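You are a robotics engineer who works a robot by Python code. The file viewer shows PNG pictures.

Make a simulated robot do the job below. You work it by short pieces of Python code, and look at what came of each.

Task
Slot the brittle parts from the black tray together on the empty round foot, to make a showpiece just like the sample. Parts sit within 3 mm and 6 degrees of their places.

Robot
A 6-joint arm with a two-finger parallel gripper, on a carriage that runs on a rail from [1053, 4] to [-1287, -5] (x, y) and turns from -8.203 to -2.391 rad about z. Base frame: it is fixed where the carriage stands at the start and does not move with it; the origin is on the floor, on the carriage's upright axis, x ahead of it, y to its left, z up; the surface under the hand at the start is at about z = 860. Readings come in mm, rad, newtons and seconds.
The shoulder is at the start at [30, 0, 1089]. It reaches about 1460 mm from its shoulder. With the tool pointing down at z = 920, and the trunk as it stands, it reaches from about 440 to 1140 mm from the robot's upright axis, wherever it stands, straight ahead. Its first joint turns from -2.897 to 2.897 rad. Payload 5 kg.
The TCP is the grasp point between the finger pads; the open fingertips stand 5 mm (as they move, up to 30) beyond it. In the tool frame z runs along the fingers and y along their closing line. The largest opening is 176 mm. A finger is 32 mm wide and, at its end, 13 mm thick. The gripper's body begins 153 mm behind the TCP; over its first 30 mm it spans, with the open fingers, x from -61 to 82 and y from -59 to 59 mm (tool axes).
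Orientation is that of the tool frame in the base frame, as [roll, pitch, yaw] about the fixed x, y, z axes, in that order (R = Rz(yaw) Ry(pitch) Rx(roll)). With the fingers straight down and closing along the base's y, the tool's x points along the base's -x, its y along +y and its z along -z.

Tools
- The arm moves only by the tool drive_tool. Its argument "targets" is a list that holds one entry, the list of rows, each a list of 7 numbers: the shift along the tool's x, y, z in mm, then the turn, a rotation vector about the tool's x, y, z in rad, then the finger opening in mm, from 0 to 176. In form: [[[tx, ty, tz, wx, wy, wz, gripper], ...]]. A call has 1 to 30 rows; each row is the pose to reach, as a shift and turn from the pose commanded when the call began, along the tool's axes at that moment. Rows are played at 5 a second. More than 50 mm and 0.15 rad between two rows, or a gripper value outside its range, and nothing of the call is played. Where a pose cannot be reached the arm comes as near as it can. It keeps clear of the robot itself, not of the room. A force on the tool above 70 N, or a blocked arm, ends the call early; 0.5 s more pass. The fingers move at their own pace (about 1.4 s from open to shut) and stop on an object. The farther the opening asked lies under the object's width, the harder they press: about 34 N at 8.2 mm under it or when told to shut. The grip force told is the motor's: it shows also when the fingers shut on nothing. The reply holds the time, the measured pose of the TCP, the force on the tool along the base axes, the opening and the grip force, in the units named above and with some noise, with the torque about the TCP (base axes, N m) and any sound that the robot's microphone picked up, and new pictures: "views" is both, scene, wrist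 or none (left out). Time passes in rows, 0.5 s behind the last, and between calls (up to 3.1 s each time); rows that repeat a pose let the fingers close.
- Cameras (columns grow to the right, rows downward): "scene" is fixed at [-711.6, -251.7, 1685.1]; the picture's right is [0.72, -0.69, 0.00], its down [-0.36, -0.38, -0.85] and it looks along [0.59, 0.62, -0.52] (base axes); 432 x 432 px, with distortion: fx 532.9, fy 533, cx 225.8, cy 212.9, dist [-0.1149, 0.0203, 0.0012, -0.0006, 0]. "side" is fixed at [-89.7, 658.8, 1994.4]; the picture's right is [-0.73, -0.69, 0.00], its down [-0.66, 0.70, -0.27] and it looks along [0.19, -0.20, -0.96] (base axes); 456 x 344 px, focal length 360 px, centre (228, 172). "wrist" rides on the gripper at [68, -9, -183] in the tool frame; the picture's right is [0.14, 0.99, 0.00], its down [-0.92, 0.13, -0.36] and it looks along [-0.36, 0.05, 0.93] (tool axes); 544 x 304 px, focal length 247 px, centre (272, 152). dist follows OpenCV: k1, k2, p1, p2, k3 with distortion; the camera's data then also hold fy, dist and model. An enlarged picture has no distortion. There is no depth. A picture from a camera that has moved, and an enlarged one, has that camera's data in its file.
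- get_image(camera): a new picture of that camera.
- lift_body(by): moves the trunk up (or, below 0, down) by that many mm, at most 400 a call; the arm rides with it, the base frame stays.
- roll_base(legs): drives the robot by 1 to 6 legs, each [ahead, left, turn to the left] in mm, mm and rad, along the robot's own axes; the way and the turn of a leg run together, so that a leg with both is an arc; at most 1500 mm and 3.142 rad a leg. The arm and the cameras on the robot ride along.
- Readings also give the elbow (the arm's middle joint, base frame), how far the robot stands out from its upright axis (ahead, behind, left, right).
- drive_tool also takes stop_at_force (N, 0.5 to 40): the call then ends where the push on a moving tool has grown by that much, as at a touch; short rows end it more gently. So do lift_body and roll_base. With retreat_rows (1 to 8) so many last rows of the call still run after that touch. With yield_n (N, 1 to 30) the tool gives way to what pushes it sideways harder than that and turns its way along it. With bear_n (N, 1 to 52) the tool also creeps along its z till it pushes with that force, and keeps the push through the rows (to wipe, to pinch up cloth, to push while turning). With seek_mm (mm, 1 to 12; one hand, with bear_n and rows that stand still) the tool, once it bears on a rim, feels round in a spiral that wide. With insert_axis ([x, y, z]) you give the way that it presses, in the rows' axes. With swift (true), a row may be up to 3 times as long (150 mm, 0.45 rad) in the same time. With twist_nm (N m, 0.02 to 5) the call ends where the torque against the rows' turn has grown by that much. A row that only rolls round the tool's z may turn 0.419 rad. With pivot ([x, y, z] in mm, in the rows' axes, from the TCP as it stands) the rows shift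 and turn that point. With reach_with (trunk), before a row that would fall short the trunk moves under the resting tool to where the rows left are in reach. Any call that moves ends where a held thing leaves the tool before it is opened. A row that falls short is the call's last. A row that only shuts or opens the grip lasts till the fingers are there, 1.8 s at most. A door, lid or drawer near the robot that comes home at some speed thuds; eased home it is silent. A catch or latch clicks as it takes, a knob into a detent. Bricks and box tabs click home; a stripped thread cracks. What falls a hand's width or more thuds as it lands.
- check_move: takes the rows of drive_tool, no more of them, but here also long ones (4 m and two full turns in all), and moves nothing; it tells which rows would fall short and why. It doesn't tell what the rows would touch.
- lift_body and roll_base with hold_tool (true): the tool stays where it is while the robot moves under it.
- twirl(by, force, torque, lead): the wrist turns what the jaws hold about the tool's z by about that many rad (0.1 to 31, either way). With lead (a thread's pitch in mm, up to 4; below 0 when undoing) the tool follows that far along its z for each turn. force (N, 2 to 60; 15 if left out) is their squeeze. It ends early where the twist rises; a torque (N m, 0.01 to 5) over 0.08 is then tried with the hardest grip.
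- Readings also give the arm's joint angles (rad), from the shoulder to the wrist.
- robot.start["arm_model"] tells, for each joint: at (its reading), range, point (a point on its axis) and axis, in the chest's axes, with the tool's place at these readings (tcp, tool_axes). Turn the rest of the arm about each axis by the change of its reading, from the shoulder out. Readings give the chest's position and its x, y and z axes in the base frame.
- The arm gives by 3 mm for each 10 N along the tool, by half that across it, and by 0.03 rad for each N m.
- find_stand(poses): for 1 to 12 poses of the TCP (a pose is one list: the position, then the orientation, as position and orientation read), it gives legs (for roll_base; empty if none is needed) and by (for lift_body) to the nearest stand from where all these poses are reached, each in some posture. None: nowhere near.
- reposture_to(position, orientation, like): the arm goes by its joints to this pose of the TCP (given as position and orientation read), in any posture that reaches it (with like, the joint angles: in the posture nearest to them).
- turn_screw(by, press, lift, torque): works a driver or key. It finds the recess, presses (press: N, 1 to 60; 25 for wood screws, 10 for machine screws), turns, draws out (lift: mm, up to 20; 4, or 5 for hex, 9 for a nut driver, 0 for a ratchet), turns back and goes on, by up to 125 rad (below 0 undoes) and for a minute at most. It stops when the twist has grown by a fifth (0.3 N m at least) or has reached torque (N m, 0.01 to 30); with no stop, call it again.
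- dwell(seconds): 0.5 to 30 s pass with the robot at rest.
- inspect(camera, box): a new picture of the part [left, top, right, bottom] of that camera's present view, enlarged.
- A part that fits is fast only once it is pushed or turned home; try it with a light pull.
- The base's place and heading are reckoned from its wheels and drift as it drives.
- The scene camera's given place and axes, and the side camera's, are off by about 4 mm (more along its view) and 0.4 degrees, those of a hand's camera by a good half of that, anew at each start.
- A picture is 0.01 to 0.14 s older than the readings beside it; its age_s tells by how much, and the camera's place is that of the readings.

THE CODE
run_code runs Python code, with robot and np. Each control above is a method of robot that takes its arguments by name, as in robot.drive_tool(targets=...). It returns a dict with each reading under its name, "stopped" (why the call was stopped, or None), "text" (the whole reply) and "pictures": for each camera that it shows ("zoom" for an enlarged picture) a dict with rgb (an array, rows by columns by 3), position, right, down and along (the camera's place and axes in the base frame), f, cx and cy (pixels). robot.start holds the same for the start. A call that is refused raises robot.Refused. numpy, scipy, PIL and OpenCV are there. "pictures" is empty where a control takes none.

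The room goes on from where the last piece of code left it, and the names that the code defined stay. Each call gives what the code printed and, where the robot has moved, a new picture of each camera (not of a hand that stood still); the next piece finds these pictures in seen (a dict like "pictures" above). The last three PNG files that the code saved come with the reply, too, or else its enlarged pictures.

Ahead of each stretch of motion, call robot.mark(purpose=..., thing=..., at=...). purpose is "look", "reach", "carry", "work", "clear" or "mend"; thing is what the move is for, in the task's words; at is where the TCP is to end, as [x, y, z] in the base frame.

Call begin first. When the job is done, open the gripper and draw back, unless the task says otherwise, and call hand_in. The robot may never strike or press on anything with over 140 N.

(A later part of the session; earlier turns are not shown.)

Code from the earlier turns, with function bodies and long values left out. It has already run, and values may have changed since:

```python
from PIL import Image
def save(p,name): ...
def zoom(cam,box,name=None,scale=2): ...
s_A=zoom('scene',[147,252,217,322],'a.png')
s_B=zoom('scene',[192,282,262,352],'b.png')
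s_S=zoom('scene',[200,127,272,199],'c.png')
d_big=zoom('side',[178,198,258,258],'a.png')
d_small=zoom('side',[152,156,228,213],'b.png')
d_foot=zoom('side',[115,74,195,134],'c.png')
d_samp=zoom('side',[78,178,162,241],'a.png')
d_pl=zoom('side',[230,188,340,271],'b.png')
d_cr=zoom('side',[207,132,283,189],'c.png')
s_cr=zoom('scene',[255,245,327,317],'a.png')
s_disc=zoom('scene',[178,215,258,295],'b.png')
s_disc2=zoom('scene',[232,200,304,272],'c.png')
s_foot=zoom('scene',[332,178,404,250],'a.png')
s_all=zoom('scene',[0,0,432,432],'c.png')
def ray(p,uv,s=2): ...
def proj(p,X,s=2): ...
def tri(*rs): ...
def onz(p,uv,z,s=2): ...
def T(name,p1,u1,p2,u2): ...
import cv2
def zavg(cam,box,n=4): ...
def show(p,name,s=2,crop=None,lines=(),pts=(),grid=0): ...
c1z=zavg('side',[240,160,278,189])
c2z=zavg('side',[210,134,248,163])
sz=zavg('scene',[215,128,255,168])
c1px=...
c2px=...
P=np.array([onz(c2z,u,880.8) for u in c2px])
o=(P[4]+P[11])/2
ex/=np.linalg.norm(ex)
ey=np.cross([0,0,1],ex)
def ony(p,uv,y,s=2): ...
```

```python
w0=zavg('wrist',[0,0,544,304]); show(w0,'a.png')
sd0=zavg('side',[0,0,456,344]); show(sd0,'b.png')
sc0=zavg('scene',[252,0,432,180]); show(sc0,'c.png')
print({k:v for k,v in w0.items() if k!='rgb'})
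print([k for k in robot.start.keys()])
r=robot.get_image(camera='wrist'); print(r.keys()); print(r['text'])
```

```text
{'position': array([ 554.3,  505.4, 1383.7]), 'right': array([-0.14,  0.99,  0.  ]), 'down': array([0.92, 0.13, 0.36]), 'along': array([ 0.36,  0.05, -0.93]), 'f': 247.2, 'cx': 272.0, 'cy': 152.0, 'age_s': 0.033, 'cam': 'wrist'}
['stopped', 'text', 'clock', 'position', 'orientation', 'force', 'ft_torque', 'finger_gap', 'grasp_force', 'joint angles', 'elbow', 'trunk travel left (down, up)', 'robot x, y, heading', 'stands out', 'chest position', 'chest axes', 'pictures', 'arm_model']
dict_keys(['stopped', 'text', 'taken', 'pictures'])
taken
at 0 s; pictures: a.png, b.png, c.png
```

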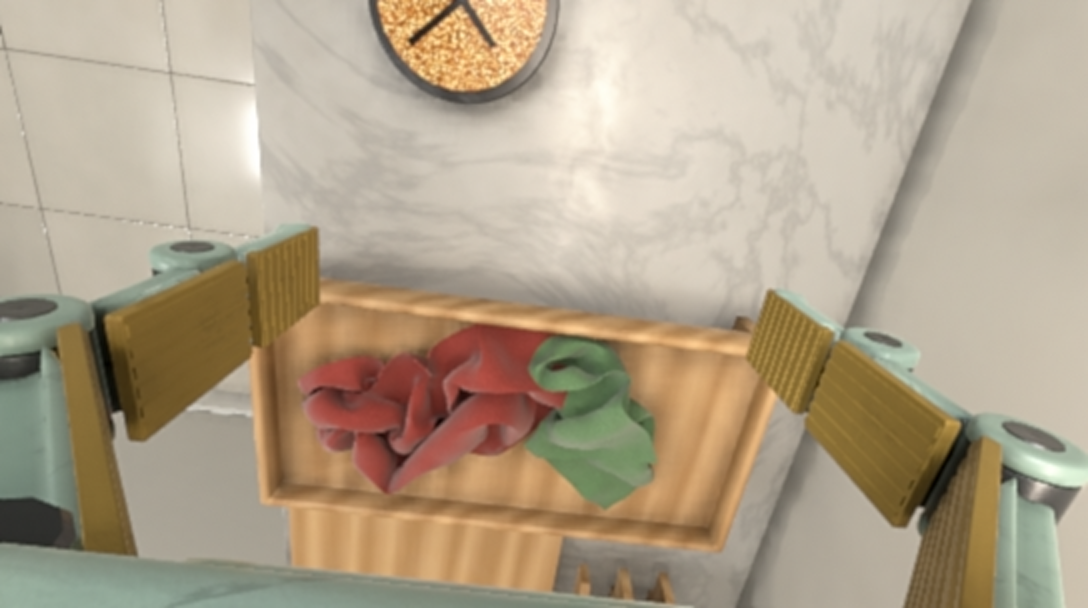

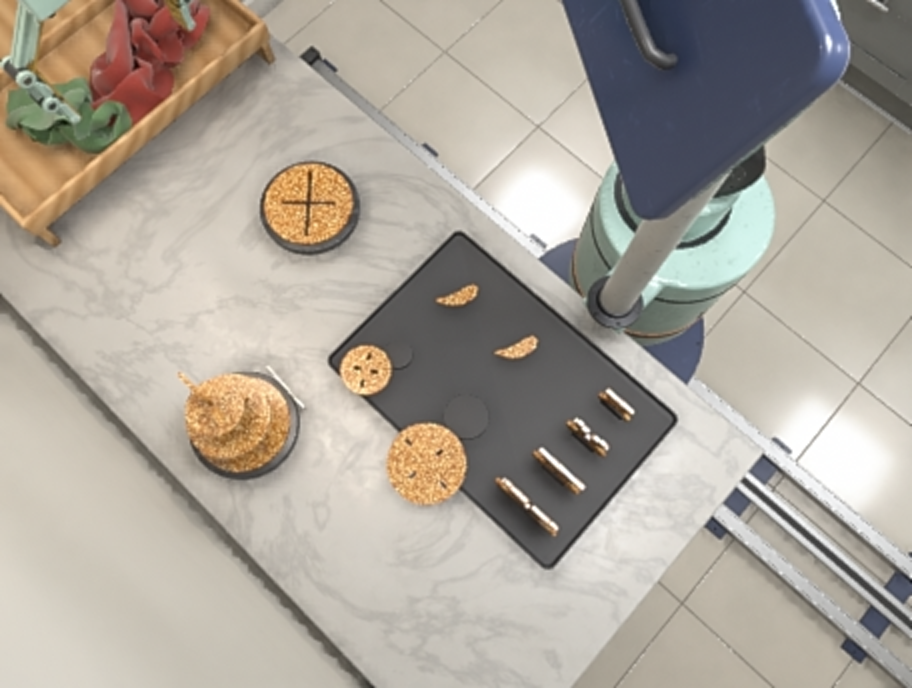

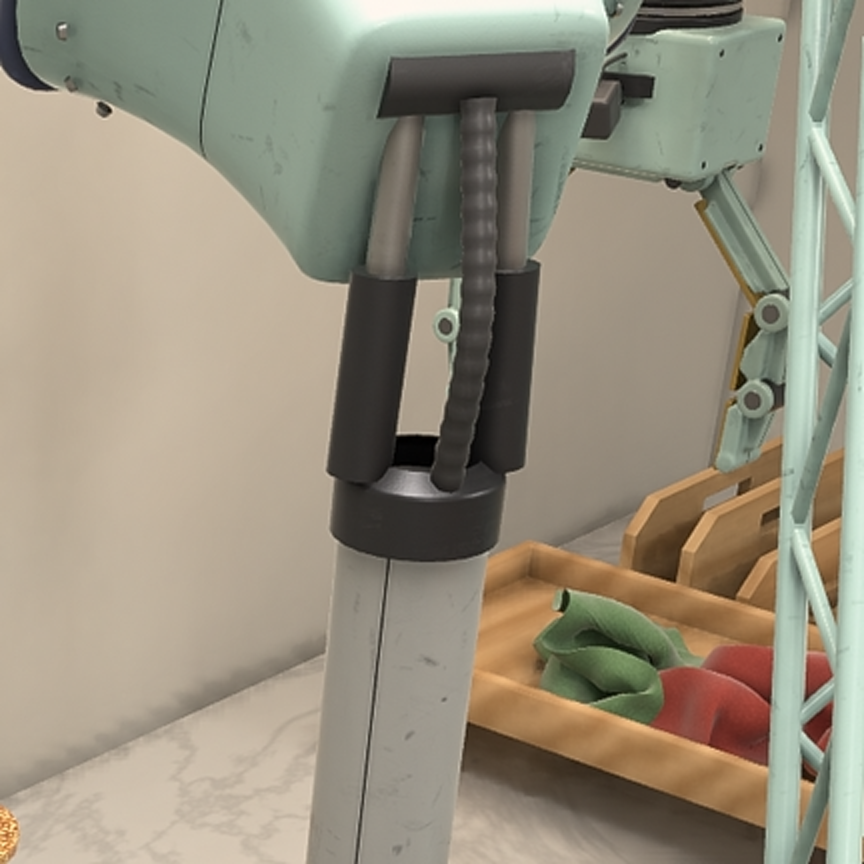

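```python
print('leg feet',onz(sd0,(272,62),860),onz(sd0,(55,245),860))
T('wood corner',sd0,(26,226),w0,(783,337))
T('green edge',sd0,(8,110),w0,(655,450))
print('wall',onz(sd0,(190,490),860),onz(w0,(900,180),860))
print('front edge',onz(sd0,(400,160),860),onz(sd0,(740,440),860),onz(w0,(255,100),860))
T('mast collar',s_all,(628,645),sd0,(615,303))
for z in (900,930,960,1000): print(z,onz(sd0,(26,226),z),onz(sd0,(264,24),z), onz(sc0,(527,541),z),onz(w0,(723,550),z))
print('tray corners',[onz(sd0,u,872) for u in [(459,231),(680,418),(550,570),(327,359)]])
from scipy.spatial.transform import Rotation as Rot
from scipy.optimize import least_squares
am=robot.start['arm_model']
q0=np.array(am['at']);AX=np.array(am['axis']);PT=np.array(am['point']);RG=np.array(am['range'])
IDX=[0,1,3,4,5,6]
def fk(q,base=(0,0,0),zc=1089.0,allp=False):
    R=np.eye(3);t=np.zeros(3);pts=[]
    for i in IDX:
        pts.append(R@PT[i]+t)
        Ri=Rot.from_rotvec(AX[i]/np.linalg.norm(AX[i])*(q[i]-q0[i])).as_matrix()
        t=t+R@(PT[i]-Ri@PT[i]);R=R@Ri
    B=Rot.from_euler('z',base[2]).as_matrix();b=np.array([base[0],base[1],zc])
    p=B@(R@np.array(am['tcp'])+t)+b; Rt=B@R@np.array(am['tool_axes']).T
    if allp: return p,Rt,[B@x+b for x in pts]
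    return p,Rt
def ik(p,R,qi,base,zc=1089.0):
    def f(x):
        q=np.zeros(7);q[IDX]=x
        pp,RR=fk(q,base,zc)
        return np.r_[pp-p,300*Rot.from_matrix(RR@R.T).as_rotvec()]
    s=least_squares(f,np.array(qi)[IDX])
    q=np.zeros(7);q[IDX]=s.x
    m=min(min(q[i]-RG[i,0],RG[i,1]-q[i]) for i in IDX)
    return q,np.linalg.norm(s.fun),m
def Rdown(a):
    # tool x points at azimuth a (deg), z down
    a=np.radians(a);x=np.array([np.cos(a),np.sin(a),0]);z=np.array([0,0,-1.]);return np.c_[x,np.cross(z,x),z]
print(fk(q0))
```

```text
leg feet [750.95 264.27 860.  ] [749.8  766.01 860.  ]
wood corner [726.33 763.42 960.17] 14.79
green edge [ 834.71  652.39 1027.3 ] 36.83
wall [270.35 877.24 860.  ] [569.23 880.96 860.  ]
front edge [437.19 246.2  860.  ] [-300.46  229.92  860.  ] [582.92 224.7  860.  ]
mast collar [-12.03 208.81 909.34] 4.58
900 [782.3  774.11 900.  ] [791.24 233.58 900.  ] [1162.03  864.9   900.  ] [1050.01  810.58  900.  ]
930 [758.39 770.94 930.  ] [767.1  245.23 930.  ] [1090.43  822.24  930.  ] [1019.26  791.66  930.  ]
960 [734.49 767.78 960.  ] [742.95 256.89 960.  ] [1018.84  779.57  960.  ] [988.52 772.73 960.  ]
1000 [ 702.62  763.57 1000.  ] [ 710.75  272.43 1000.  ] [ 923.38  722.68 1000.  ] [ 947.52  747.49 1000.  ]
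tray corners [array([264.01, 277.86, 872.  ]), array([-208.55,  271.62,  872.  ]), array([-211.06,  583.68,  872.  ]), array([264.22, 587.12, 872.  ])]
(array([ 620.7,  513.7, 1201.1]), array([[-1.,  0.,  0.],
       [ 0.,  1.,  0.],
       [-0.,  0., -1.]]))
at 0 s; pictures: none, as the robot has not moved
```

```python
def Rz(a): return Rot.from_euler('z',a,degrees=True).as_matrix()
def Ry(a): return Rot.from_euler('y',a,degrees=True).as_matrix()
def Rx(a): return Rot.from_euler('x',a,degrees=True).as_matrix()
F=np.array([479.6,419.8,892.5]);fa=-46.7
def cres_R(az):
    # crescent frame standing: x outward at azimuth az, y up
    x=Rz(az)[:,0];y=np.array([0,0,1.]);return np.c_[x,y,np.cross(x,y)]
def poses(tilt):
    Rp=Rdown(65)@Ry(-tilt)
    L=[('A1',[-123,540,950],Rdown(0)),('A1up',[-123,540,1080],Rdown(0)),('B2',[-121,330,935],Rdown(0)),('D1',[32,598,900],Rdown(0)),('D2',[204,557,910],Rdown(-58)),
       ('fA',[480,420,965],Rdown(fa)),('fB',[480,420,965],Rdown(fa+90)),('fup',[480,420,1120],Rdown(fa+90)),
       ('C1',[50,375,905],Rp),('C2',[180,375,905],Rp)]
    for az in (fa,fa+180):
        Rc=cres_R(az);Rt=Rc@Rp
        p=F+[0,0,132]+Rc@[13.6+8,32,0]-Rt[:,2]*26
        L.append(('ins%d'%az,p,Rt)); L.append(('insback%d'%az,p-Rt[:,2]*50,Rt))
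    return L
for bx in (720,780,840):
  base=(bx,3,2.0)
  print('bx',bx)
  for n,p,R in poses(15):
    p=np.array(p,float);w=p-333*R[:,2]
    best=None
    for q5 in (0,1.2,-1.2):
      for q7 in (-1.5,1.5):
        qi=[base[2]-np.arctan2(w[1],w[0]-bx),0.4,0,1.8,q5,1.0,q7]
        q,e,m=ik(p,R,qi,base)
        if e<1 and q[5]>0 and (best is None or m>best[2]): best=(q,e,m)
    print(n,w,best and (best[0],round(best[2],2)))
```

```text
bx 720
A1 [-123.  540. 1283.] (array([-0.59,  0.9 ,  0.  ,  1.15,  0.  ,  1.09, -0.55]), np.float64(0.91))
A1up [-123.  540. 1413.] (array([-0.59,  0.83,  0.  ,  1.01,  0.  ,  1.3 , -0.55]), np.float64(0.71))
B2 [-121.  330. 1268.] (array([-0.79,  0.77,  0.  ,  1.47,  0.  ,  0.9 , -0.35]), np.float64(1.1))
D1 [  32.  598. 1233.] (array([-0.44,  0.8 ,  0.  ,  1.49,  0.  ,  0.85, -0.7 ]), np.float64(1.08))
D2 [ 204.  557. 1243.] (array([-0.33,  0.62,  0.  ,  1.89,  0.  ,  0.64,  0.2 ]), np.float64(0.68))
fA [ 480.  420. 1298.] (array([-0.1 ,  0.26,  0.  ,  2.44,  0.  ,  0.44, -0.23]), np.float64(0.12))
fB [ 480.  420. 1298.] (array([-0.1 ,  0.26,  0.  ,  2.44,  0.  ,  0.44, -1.8 ]), np.float64(0.12))
fup [ 480.  420. 1453.] (array([-0.1 ,  0.04,  0.  ,  2.27,  0.  ,  0.83, -1.8 ]), np.float64(0.3))
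C1 [  86.42  453.11 1226.65] (array([-0.54,  0.66,  0.  ,  1.84,  0.39,  0.73, -2.04]), np.float64(0.73))
C2 [ 216.42  453.11 1226.65] (array([-0.43,  0.56,  0.  ,  2.08,  0.44,  0.62, -2.22]), np.float64(0.48))
ins-46 [ 268.98  137.68 1140.71] (array([-0.9 ,  0.58,  0.  ,  2.53, -1.1 ,  1.35,  0.42]), np.float64(0.03))
insback-46 [ 237.58  100.58 1152.44] (array([-0.99,  0.56,  0.  ,  2.48, -1.  ,  1.39,  0.36]), np.float64(0.08))
ins133 [ 690.22  701.92 1140.71] (array([0.4 , 0.7 , 0.  , 2.05, 0.7 , 1.63, 0.71]), np.float64(0.38))
insback133 [ 721.62  739.02 1152.44] (array([0.45, 0.71, 0.  , 1.97, 0.67, 1.7 , 0.74]), np.float64(0.31))
bx 780
A1 [-123.  540. 1283.] (array([-0.62,  1.  ,  0.  ,  0.93,  0.  ,  1.21, -0.52]), np.float64(0.79))
A1up [-123.  540. 1413.] (array([-0.62,  0.95,  0.  ,  0.76,  0.  ,  1.44, -0.52]), np.float64(0.57))
B2 [-121.  330. 1268.] (array([-0.82,  0.85,  0.  ,  1.29,  0.  ,  1.  , -0.33]), np.float64(1.01))
D1 [  32.  598. 1233.] (array([-0.48,  0.87,  0.  ,  1.34,  0.  ,  0.94, -0.66]), np.float64(1.07))
D2 [ 204.  557. 1243.] (array([-0.39,  0.66,  0.  ,  1.78,  0.  ,  0.7 ,  0.26]), np.float64(0.78))
fA [ 480.  420. 1298.] (array([-0.21,  0.3 ,  0.  ,  2.38,  0.  ,  0.47, -0.12]), np.float64(0.19))
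fB [ 480.  420. 1298.] (array([-0.21,  0.3 ,  0.  ,  2.38,  0.  ,  0.47, -1.69]), np.float64(0.19))
fup [ 480.  420. 1453.] (array([-0.21,  0.09,  0.  ,  2.21,  0.  ,  0.84, -1.69]), np.float64(0.36))
C1 [  86.42  453.11 1226.65] (array([-0.59,  0.71,  0.  ,  1.71,  0.37,  0.78, -1.96]), np.float64(0.85))
C2 [ 216.42  453.11 1226.65] (array([-0.49,  0.6 ,  0.  ,  1.97,  0.42,  0.67, -2.13]), np.float64(0.59))
ins-46 [ 268.98  137.68 1140.71] (array([-0.93,  0.6 ,  0.  ,  2.41, -1.06,  1.4 ,  0.33]), np.float64(0.16))
insback-46 [ 237.58  100.58 1152.44] (array([-1.01,  0.59,  0.  ,  2.36, -0.97,  1.44,  0.28]), np.float64(0.21))
ins133 [ 690.22  701.92 1140.71] (array([0.31, 0.7 , 0.  , 2.05, 0.79, 1.61, 0.74]), np.float64(0.4))
insback133 [ 721.62  739.02 1152.44] (array([0.36, 0.71, 0.  , 1.96, 0.75, 1.68, 0.77]), np.float64(0.33))
bx 840
A1 [-123.  540. 1283.] (array([-0.65,  1.13,  0.  ,  0.62,  0.  ,  1.39, -0.49]), np.float64(0.58))
A1up [-123.  540. 1413.] None
B2 [-121.  330. 1268.] (array([-0.84,  0.94,  0.  ,  1.08,  0.  ,  1.12, -0.31]), np.float64(0.89))
D1 [  32.  598. 1233.] (array([-0.52,  0.94,  0.  ,  1.17,  0.  ,  1.03, -0.62]), np.float64(0.98))
D2 [ 204.  557. 1243.] (array([-0.44,  0.71,  0.  ,  1.67,  0.  ,  0.76,  0.31]), np.float64(0.9))
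fA [ 480.  420. 1298.] (array([-0.3 ,  0.33,  0.  ,  2.3 ,  0.  ,  0.5 , -0.03]), np.float64(0.26))
fB [ 480.  420. 1298.] (array([-0.3 ,  0.33,  0.  ,  2.3 ,  0.  ,  0.5 , -1.6 ]), np.float64(0.26))
fup [ 480.  420. 1453.] (array([-0.3 ,  0.14,  0.  ,  2.14,  0.  ,  0.86, -1.6 ]), np.float64(0.43))
C1 [  86.42  453.11 1226.65] (array([-0.62,  0.77,  0.  ,  1.57,  0.35,  0.85, -1.89]), np.float64(0.99))
C2 [ 216.42  453.11 1226.65] (array([-0.54,  0.65,  0.  ,  1.86,  0.4 ,  0.72, -2.05]), np.float64(0.71))
ins-46 [ 268.98  137.68 1140.71] (array([-0.95,  0.63,  0.  ,  2.28, -1.02,  1.45,  0.25]), np.float64(0.28))
insback-46 [ 237.58  100.58 1152.44] (array([-1.02,  0.62,  0.  ,  2.23, -0.95,  1.5 ,  0.21]), np.float64(0.34))
ins133 [ 690.22  701.92 1140.71] (array([0.23, 0.71, 0.  , 2.02, 0.87, 1.6 , 0.77]), np.float64(0.41))
insback133 [ 721.62  739.02 1152.44] (array([0.28, 0.72, 0.  , 1.95, 0.82, 1.66, 0.8 ]), np.float64(0.35))
at 0 s; pictures: none, as the robot has not moved
```

```python
robot.mark(purpose='reach',thing='large brittle plate with the top slot, on the black tray',at=[620,513,1201])
h=2.55
d=Rz(-np.degrees(h))@np.array([780,3,0])
r=robot.roll_base(legs=[[0,0,h],[float(d[0]),float(d[1]),0]],hold_tool=True)
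print(r['text'])
```

```text
clock: 36.1
position: [615.9, 513.8, 1200.3]
orientation: [3.139, 0.0, 3.135]
force: [0.4, 0.1, 0.2]
ft_torque: [0.03, 0.0, 0.0]
finger_gap: 176.1
grasp_force: 0.2
joint angles: [0.691, 0.059, 0.0, 2.046, -0.002, 1.033, 1.843]
elbow: [729.2, 99.6, 1732.5]
trunk travel left (down, up): [-56.0, 294.0]
robot x, y, heading: [774.8, 6.5, 2.53]
stands out: [1948.0, 492.0, 1435.0, 430.0]
chest position: [774.5, 2.0, 1089.1]
chest axes: [[-0.8181, 0.5751, 0.0001], [-0.5751, -0.8181, 0.0], [0.0001, -0.0001, 1.0]]
at 36 s; pictures: scene, wrist, side
```

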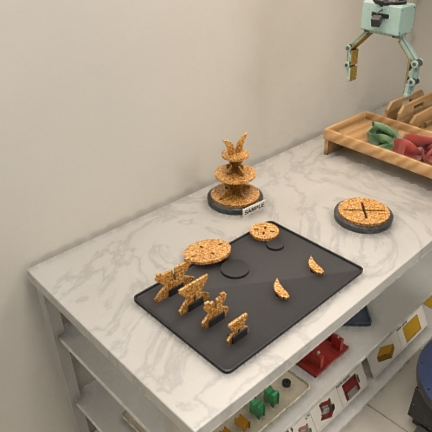

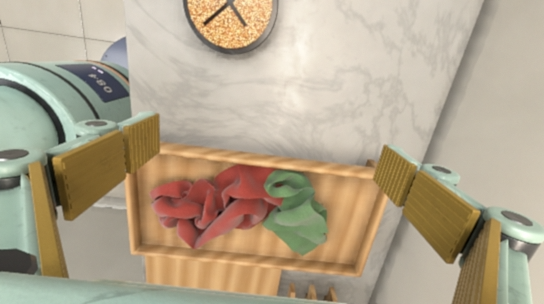

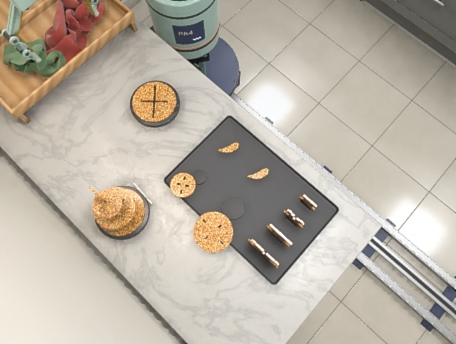

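```python
last=r
SZ={'scene':(432,432),'side':(456,344),'wrist':(544,304)}
def full(cam): return robot.get_image(camera=cam)['pictures'][cam]
def pix(cam,X,p=None):
    p=p or full(cam)
    if cam=='scene':
        d=np.asarray(X,float)-p['position'];x=d@p['right']/(d@p['along']);y=d@p['down']/(d@p['along']);r2=x*x+y*y;k=1-0.1149*r2+0.0203*r2*r2
        return np.array([225.8+532.9*x*k,212.9+533*y*k])
    return proj(p,X,1)
def zat(cam,X,z=6,n=3):
    W,H=SZ[cam];u=pix(cam,X);w,h=W/z,H/z
    if not(-w/4<u[0]<W+w/4 and -h/4<u[1]<H+h/4): return None
    l=np.clip(u[0]-w/2,0,W-w);t=np.clip(u[1]-h/2,0,H-h)
    return zavg(cam,[int(round(l)),int(round(t)),int(round(l+w)),int(round(t+h))],n)
np.set_printoptions(precision=4,suppress=True,linewidth=160)
for i in range(4):
    p=full('wrist');print(p['position'],p['right'],p['along'],p['f'])
print(r['position'],r['orientation'])
SP={'foot':[479.6,419.8,892.5],'D1':[32,598,882],'D2':[204.4,556.7,884],'C1':[50,365,880],'C2':[180,365,881],'A1':[-123,540,905],'B1':[-122,470,905],'A2':[-122,400,900],'B2':[-121,330,895],'samp':[280,750,965]}
IM=[]
for cam in ('scene','side'):
    for k,X in SP.items():
        p=zat(cam,X);p['tag']=k;p['st']=0;IM.append(p)
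def wshots(st,keys,z=None):
    for k in keys:
        X=np.array(SP[k],float);p=full('wrist');dist=(X-p['position'])@p['along']
        zz=z or float(np.clip(304/(247*(150 if k in('foot','D1','A1') else 110)/dist),1,6))
        p=zat('wrist',X,zz)
        if p is not None: p['tag']=k;p['st']=st;IM.append(p);print('got',k,round(zz,1))
wshots(0,['foot'])
wf0=[zavg('wrist',[90,100,180,180]),zavg('wrist',[360,135,450,215])]
show(wf0[0],'a.png');show(wf0[1],'b.png')
g0=zat('scene',[616,514,1250],4);show(g0,'c.png')
```

```text
[ 548.9  504.4 1382.7] [-0.1326  0.9912  0.0028] [ 0.3598  0.0507 -0.9317] 247.2
[ 548.9  504.4 1382.7] [-0.1326  0.9912  0.0028] [ 0.3598  0.0507 -0.9317] 247.2
[ 548.9  504.4 1382.7] [-0.1326  0.9912  0.0028] [ 0.3598  0.0507 -0.9317] 247.2
[ 548.9  504.4 1382.7] [-0.1326  0.9912  0.0028] [ 0.3598  0.0507 -0.9317] 247.2
[615.9, 513.8, 1200.3] [3.139, 0.0, 3.135]
got foot 3.5
at 36 s; pictures: a.png, b.png, c.png
```

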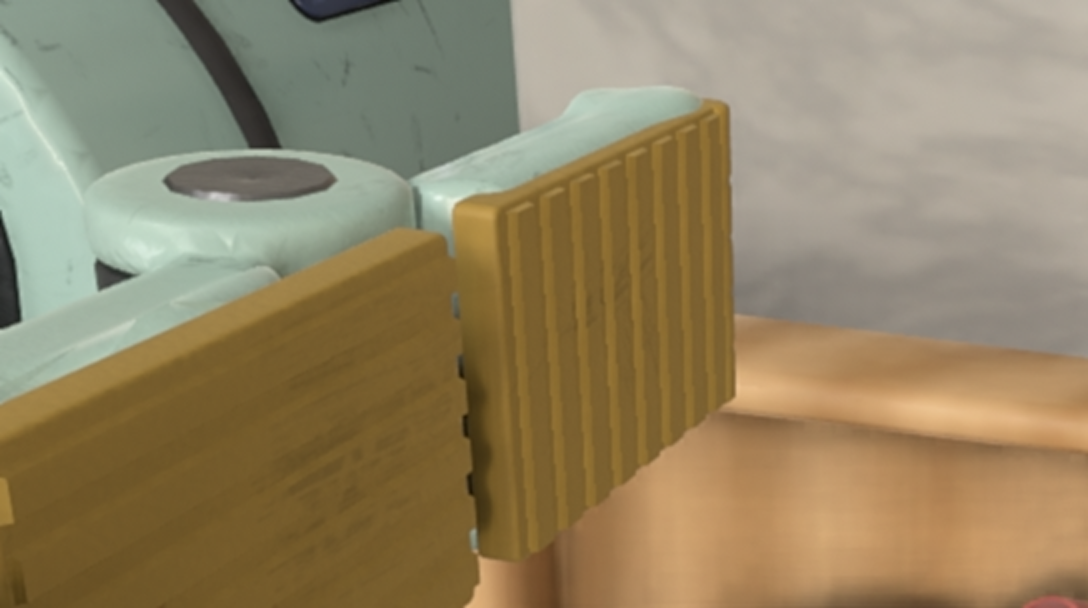

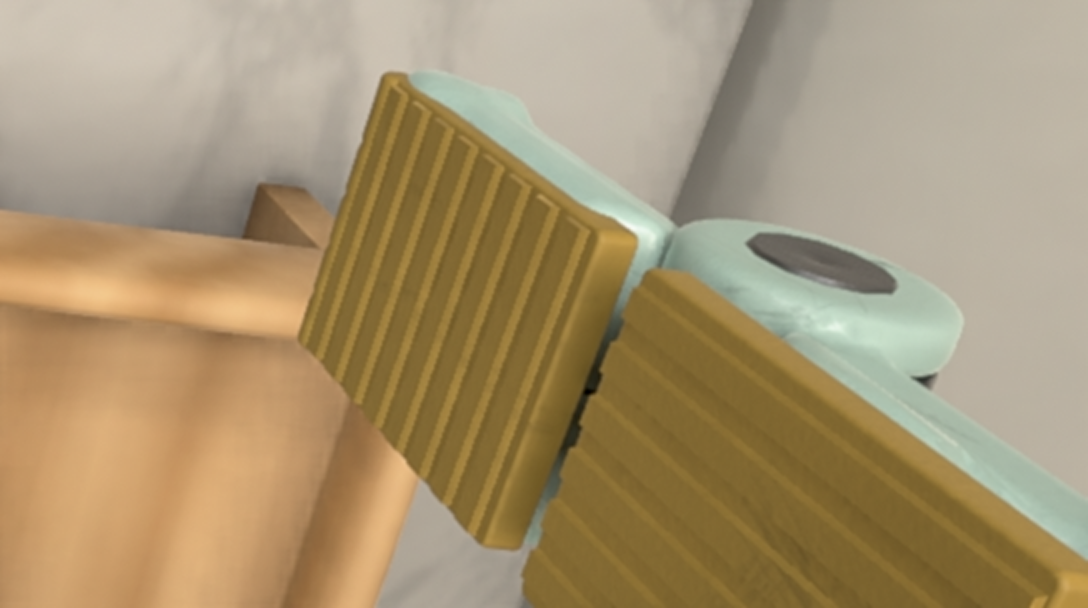

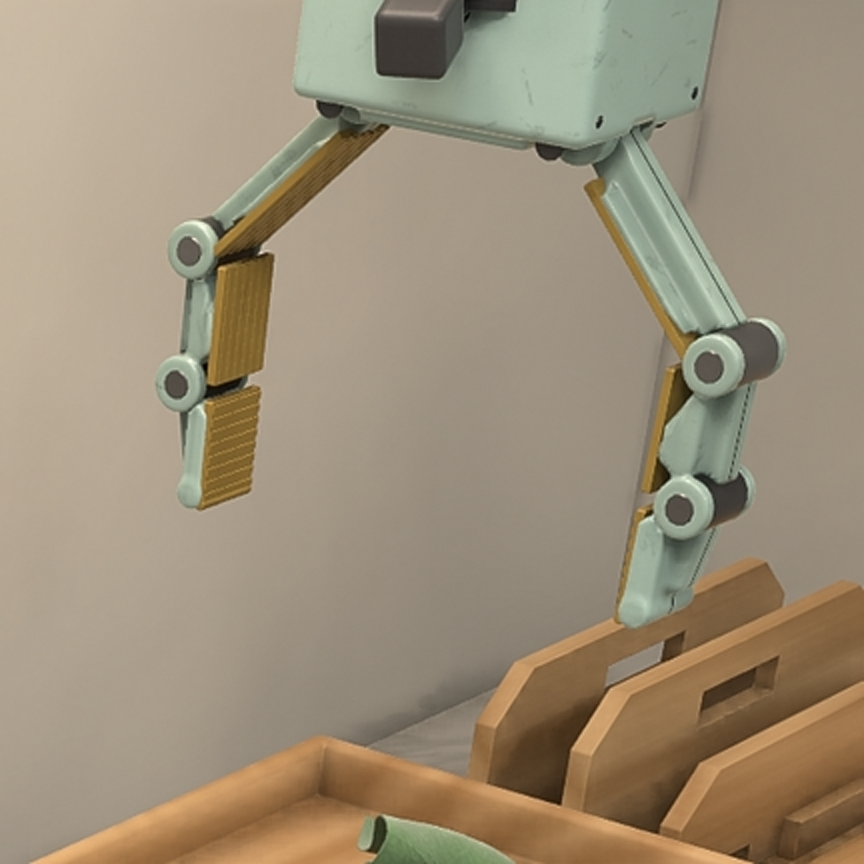

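```python
from scipy.spatial.transform import Slerp
from scipy.ndimage import gaussian_filter1d
LOG=[]
def cur():
    return np.array(last['position'],float),Rot.from_euler('xyz',last['orientation']).as_matrix()
def rec(r):
    global last
    last=r;p=full('wrist')
    LOG.append({'r':{k:v for k,v in r.items() if k!='pictures'},'cp':np.array(p['position']),'cR':np.c_[p['right'],p['down'],p['along']]})
rec(r)
def brief(r):
    p,R=cur()
    print('t',r['clock'],'pos',p,'az %.2f'%np.degrees(np.arctan2(R[1,0],R[0,0])),'z',R[:,2],'F',r['force'],'T',r['ft_torque'],'gap',r['finger_gap'],'gf',r['grasp_force'],'stopped',r['stopped'])
    known=('clock','position','orientation','force','ft_torque','finger_gap','grasp_force','joint angles','elbow','trunk','robot x','stands','chest')
    for l in r['text'].split('\n'):
        if not l.startswith(known): print('  >>',l)
GR=176.0
def plan(wps,g=None,v=40.,w=0.125,rnd=25.,gspan=(0,1),ease=2,p0=None,R0=None):
    if p0 is None: p0,R0=cur()
    Ps=[p0]+[np.array(x[0],float) for x in wps];Rs=[R0]+[x[1] for x in wps]
    seg=[max(np.linalg.norm(Ps[i+1]-Ps[i])/v,Rot.from_matrix(Rs[i].T@Rs[i+1]).magnitude()/w,1e-3) for i in range(len(wps))]
    S=np.r_[0,np.cumsum(seg)];L=S[-1]
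    n=int(np.ceil(L))
    while True:
        st=np.array([min(1,(i+1)/(ease+1),(n-i)/(ease+1)) for i in range(n)])
        if st.sum()>=L: break
        n+=1
    s=np.clip(np.cumsum(st)/st.sum()*L,0,L)
    fine=np.linspace(0,L,2001);PF=np.stack([np.interp(fine,S,[p[k] for p in Ps]) for k in range(3)],1)
    if len(wps)>1 and rnd>0:
        sg=rnd/2/v/L*2000
        ext=np.r_[2*PF[0]-PF[:0:-1],PF,2*PF[-1]-PF[-2::-1]]
        PF=gaussian_filter1d(ext,sg,axis=0,mode='nearest')[2000:4001]
    sl=Slerp(S,Rot.from_matrix(np.array(Rs)))
    rows=[]
    for i,si in enumerate(s):
        p=np.array([np.interp(si,fine,PF[:,k]) for k in range(3)]);R=sl(si).as_matrix()
        if g is None: gg=GR
        else:
            f=np.clip(((i+1)/n-gspan[0])/(gspan[1]-gspan[0]),0,1)
            gg=GR+(g-GR)*f if abs(g-GR)/max(1,n*(gspan[1]-gspan[0]))>=4 else (g if f>0 else GR)
        rows.append([float(x) for x in np.r_[R0.T@(p-p0),Rot.from_matrix(R0.T@R).as_rotvec(),gg]])
    return rows
def move(wps,g=None,v=40.,w=0.125,rnd=25.,gspan=(0,1),ease=2,hold=0,check=True,**kw):
    global GR
    rows=plan(wps,g,v,w,rnd,gspan,ease);rows+=[rows[-1]]*hold
    assert len(rows)<=30,len(rows)
    if check:
        c=robot.check_move(targets=[rows]);print('check:',c['text'])
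        if check=='only': return c
    r=robot.drive_tool(targets=[rows],**kw);rec(r);brief(r)
    if g is not None: GR=g
    return r
c=move([([470,490,1130],Rdown(235))],g=140,check='only');print(c)
```

```text
check: every row is in reach
{'stopped': None, 'text': 'every row is in reach', 'every row is in reach': '', 'pictures': {}}
at 36 s; pictures: scene, wrist, side
```

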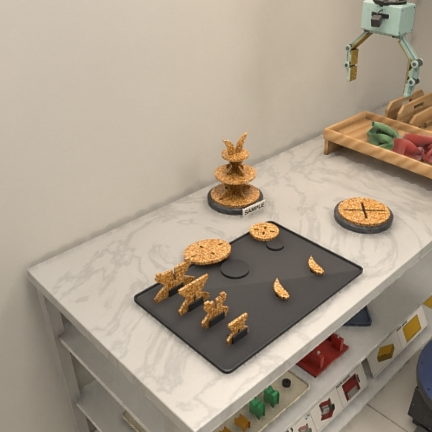

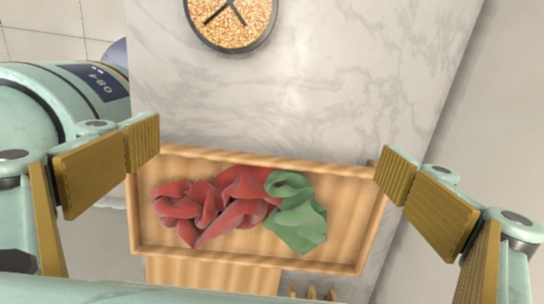

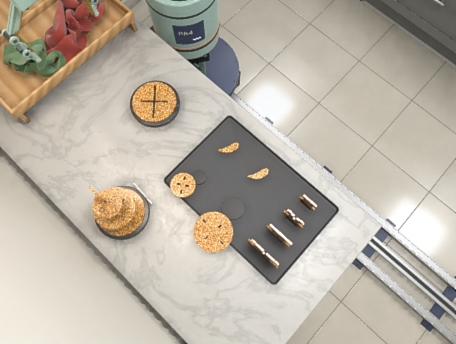

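```python
robot.mark(purpose='reach',thing='large brittle plate with the top slot',at=[-123,540,945])
r=move([([470,485,1130],Rdown(235))],g=140)
wshots(1,['foot','samp'])
FG={}
def fshots(st):
    p,R=cur();g=last['finger_gap']
    FG[st]={'log':len(LOG)-1,'gap':g,'w':[zat('wrist',p+R@[0,s*g/2,5],5) for s in (-1,1)],'sc':zat('scene',p+R@[0,0,5],5),'sd':zat('side',p+R@[0,0,5],4)}
fshots(1)
STL={0:0,1:len(LOG)-1}
show([p for p in IM if p['st']==1][0],'a.png');show(FG[1]['sc'],'b.png')
```

```text
check: every row is in reach
t 38.7 pos [ 470.5  485.8 1129.7] az -124.90 z [ 0.0035 -0.0012 -1.    ] F [0.4, 0.6, -1.0] T [-0.06, -0.02, -0.01] gap 139.9 gf 0.1 stopped None
  >> joints allow a turn about the tool's z of: [1.745, -4.014]
got foot 3.3
got samp 4.5
at 39 s; pictures: scene, wrist, side, a.png, b.png
```

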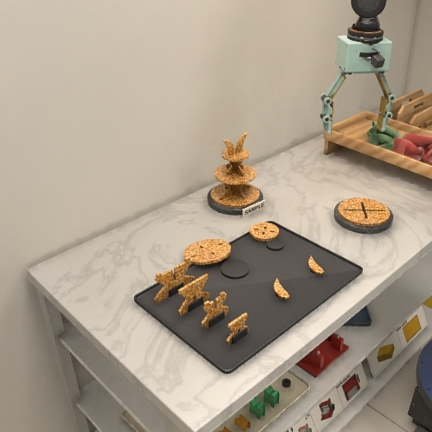

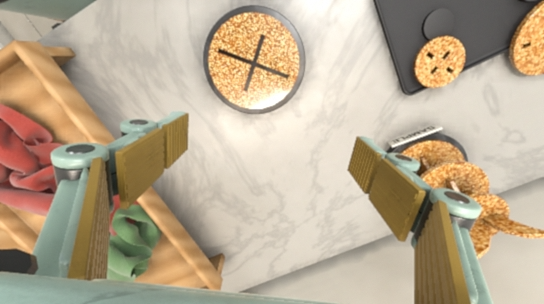

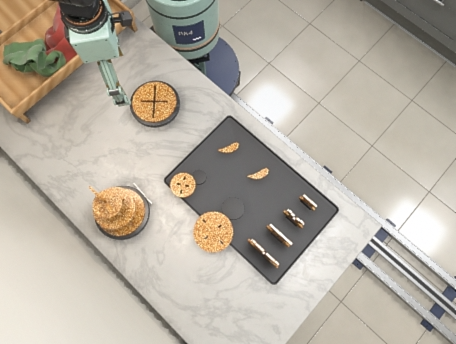

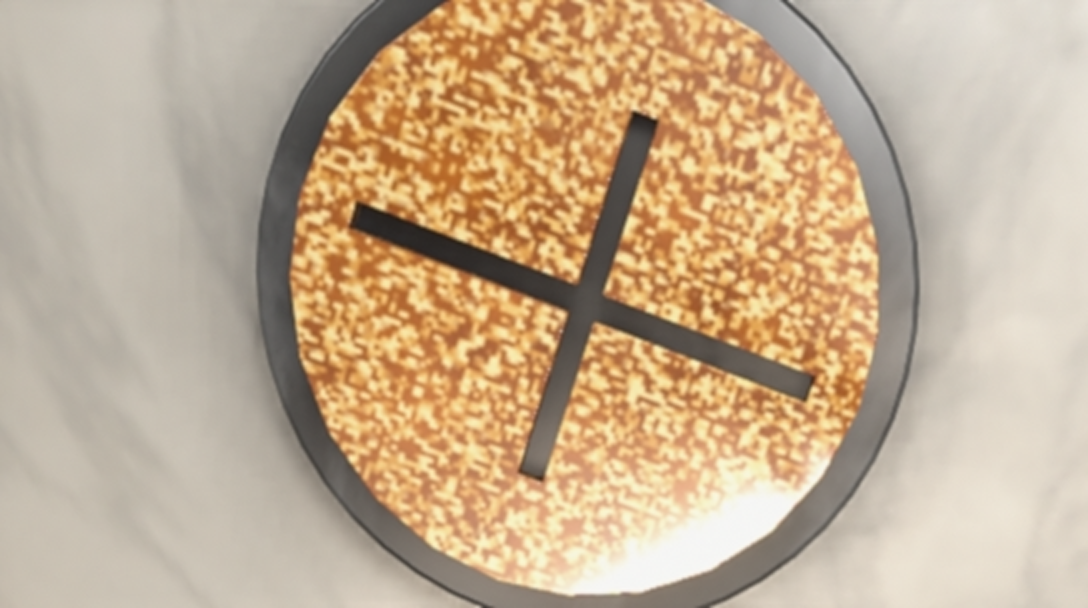

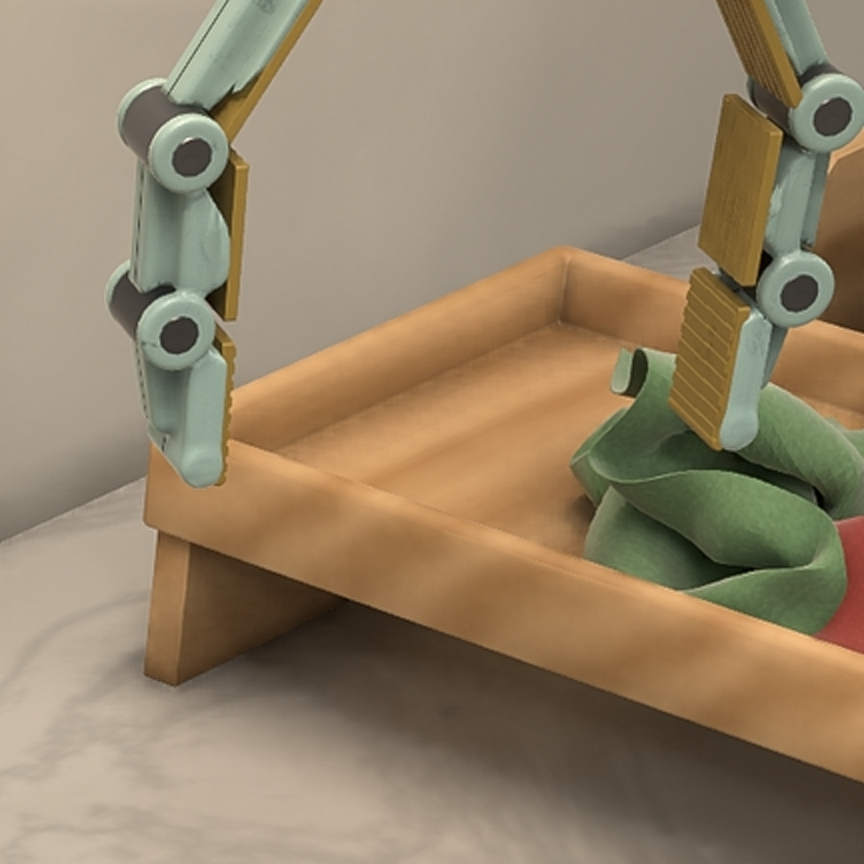

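```python
wshots(1,['D2','D1'])
r=move([([200,490,1080],Rdown(297))],g=80)
wshots(2,['foot','D1','D2','C1','C2','A1','B1']);fshots(2);STL[2]=len(LOG)-1
```

```text
got D2 4.5
got D1 3.2
check: every row is in reach
t 41.4 pos [ 198.5  490.1 1082.2] az -63.14 z [-0.0014  0.0015 -1.    ] F [1.0, 0.7, 0.1] T [0.03, 0.02, -0.03] gap 79.8 gf 0.0 stopped None
  >> joints allow a turn about the tool's z of: [2.618, -3.316]
got D1 3.7
got D2 4.5
got C1 4.2
got C2 3.9
got A1 3.6
got B1 4.7
at 41 s; pictures: scene, wrist, side, 239_zoom.png, 240_zoom.png, 241_zoom.png
```

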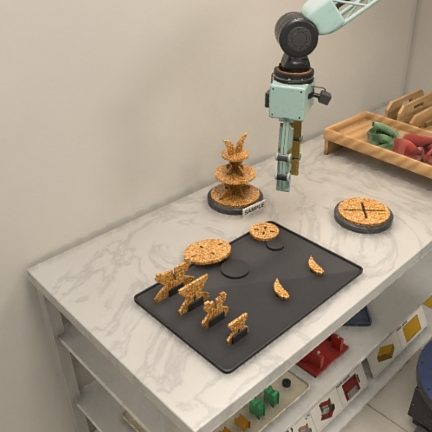

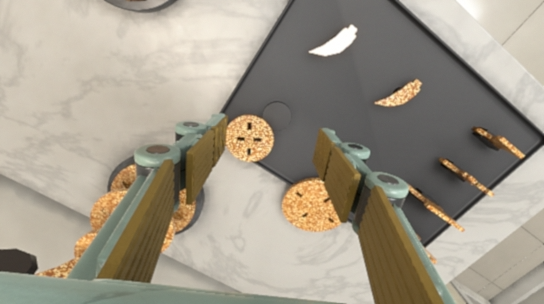

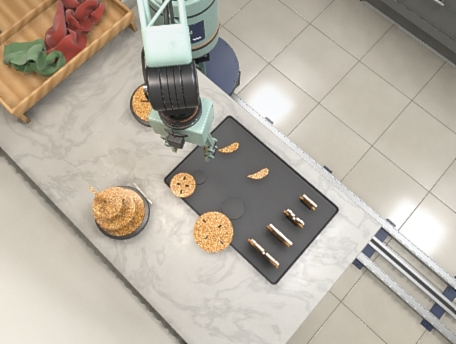

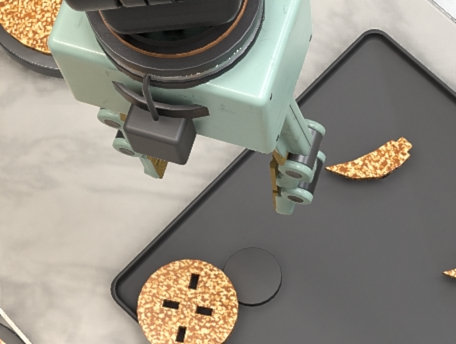

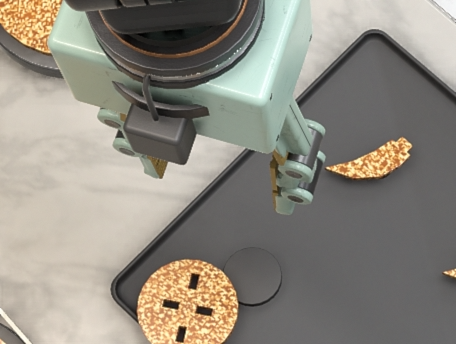

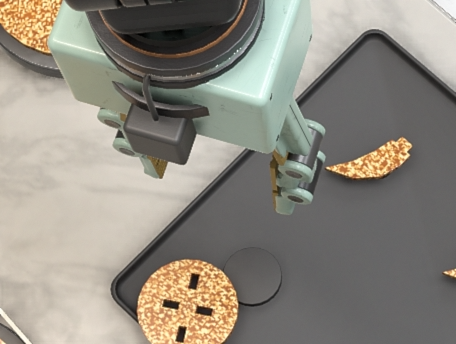

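```python
r=move([([-60,532,1040],Rdown(350)),([-123,540,1005],Rdown(360))],g=30,hold=2)
wshots(3,['D1','C1','A1','B1','A2','B2']);fshots(3);STL[3]=len(LOG)-1
show([p for p in IM if p['st']==3 and p['tag']=='A1'][0],'a.png');show(FG[3]['sc'],'b.png')
```

```text
check: every row is in reach
t 44.5 pos [-123.2  537.1 1002.6] az -0.06 z [-0.003   0.0026 -1.    ] F [-0.3, -0.2, -1.0] T [0.0, -0.03, -0.01] gap 30.0 gf 0.2 stopped None
  >> mean force: [-0.68, 0.06, -0.33]
  >> joints allow a turn about the tool's z of: [3.491, -2.443]
got C1 2.9
got A1 2.3
got B1 3.2
got A2 3.3
got B2 3.4
at 44 s; pictures: scene, wrist, side, a.png, b.png
```

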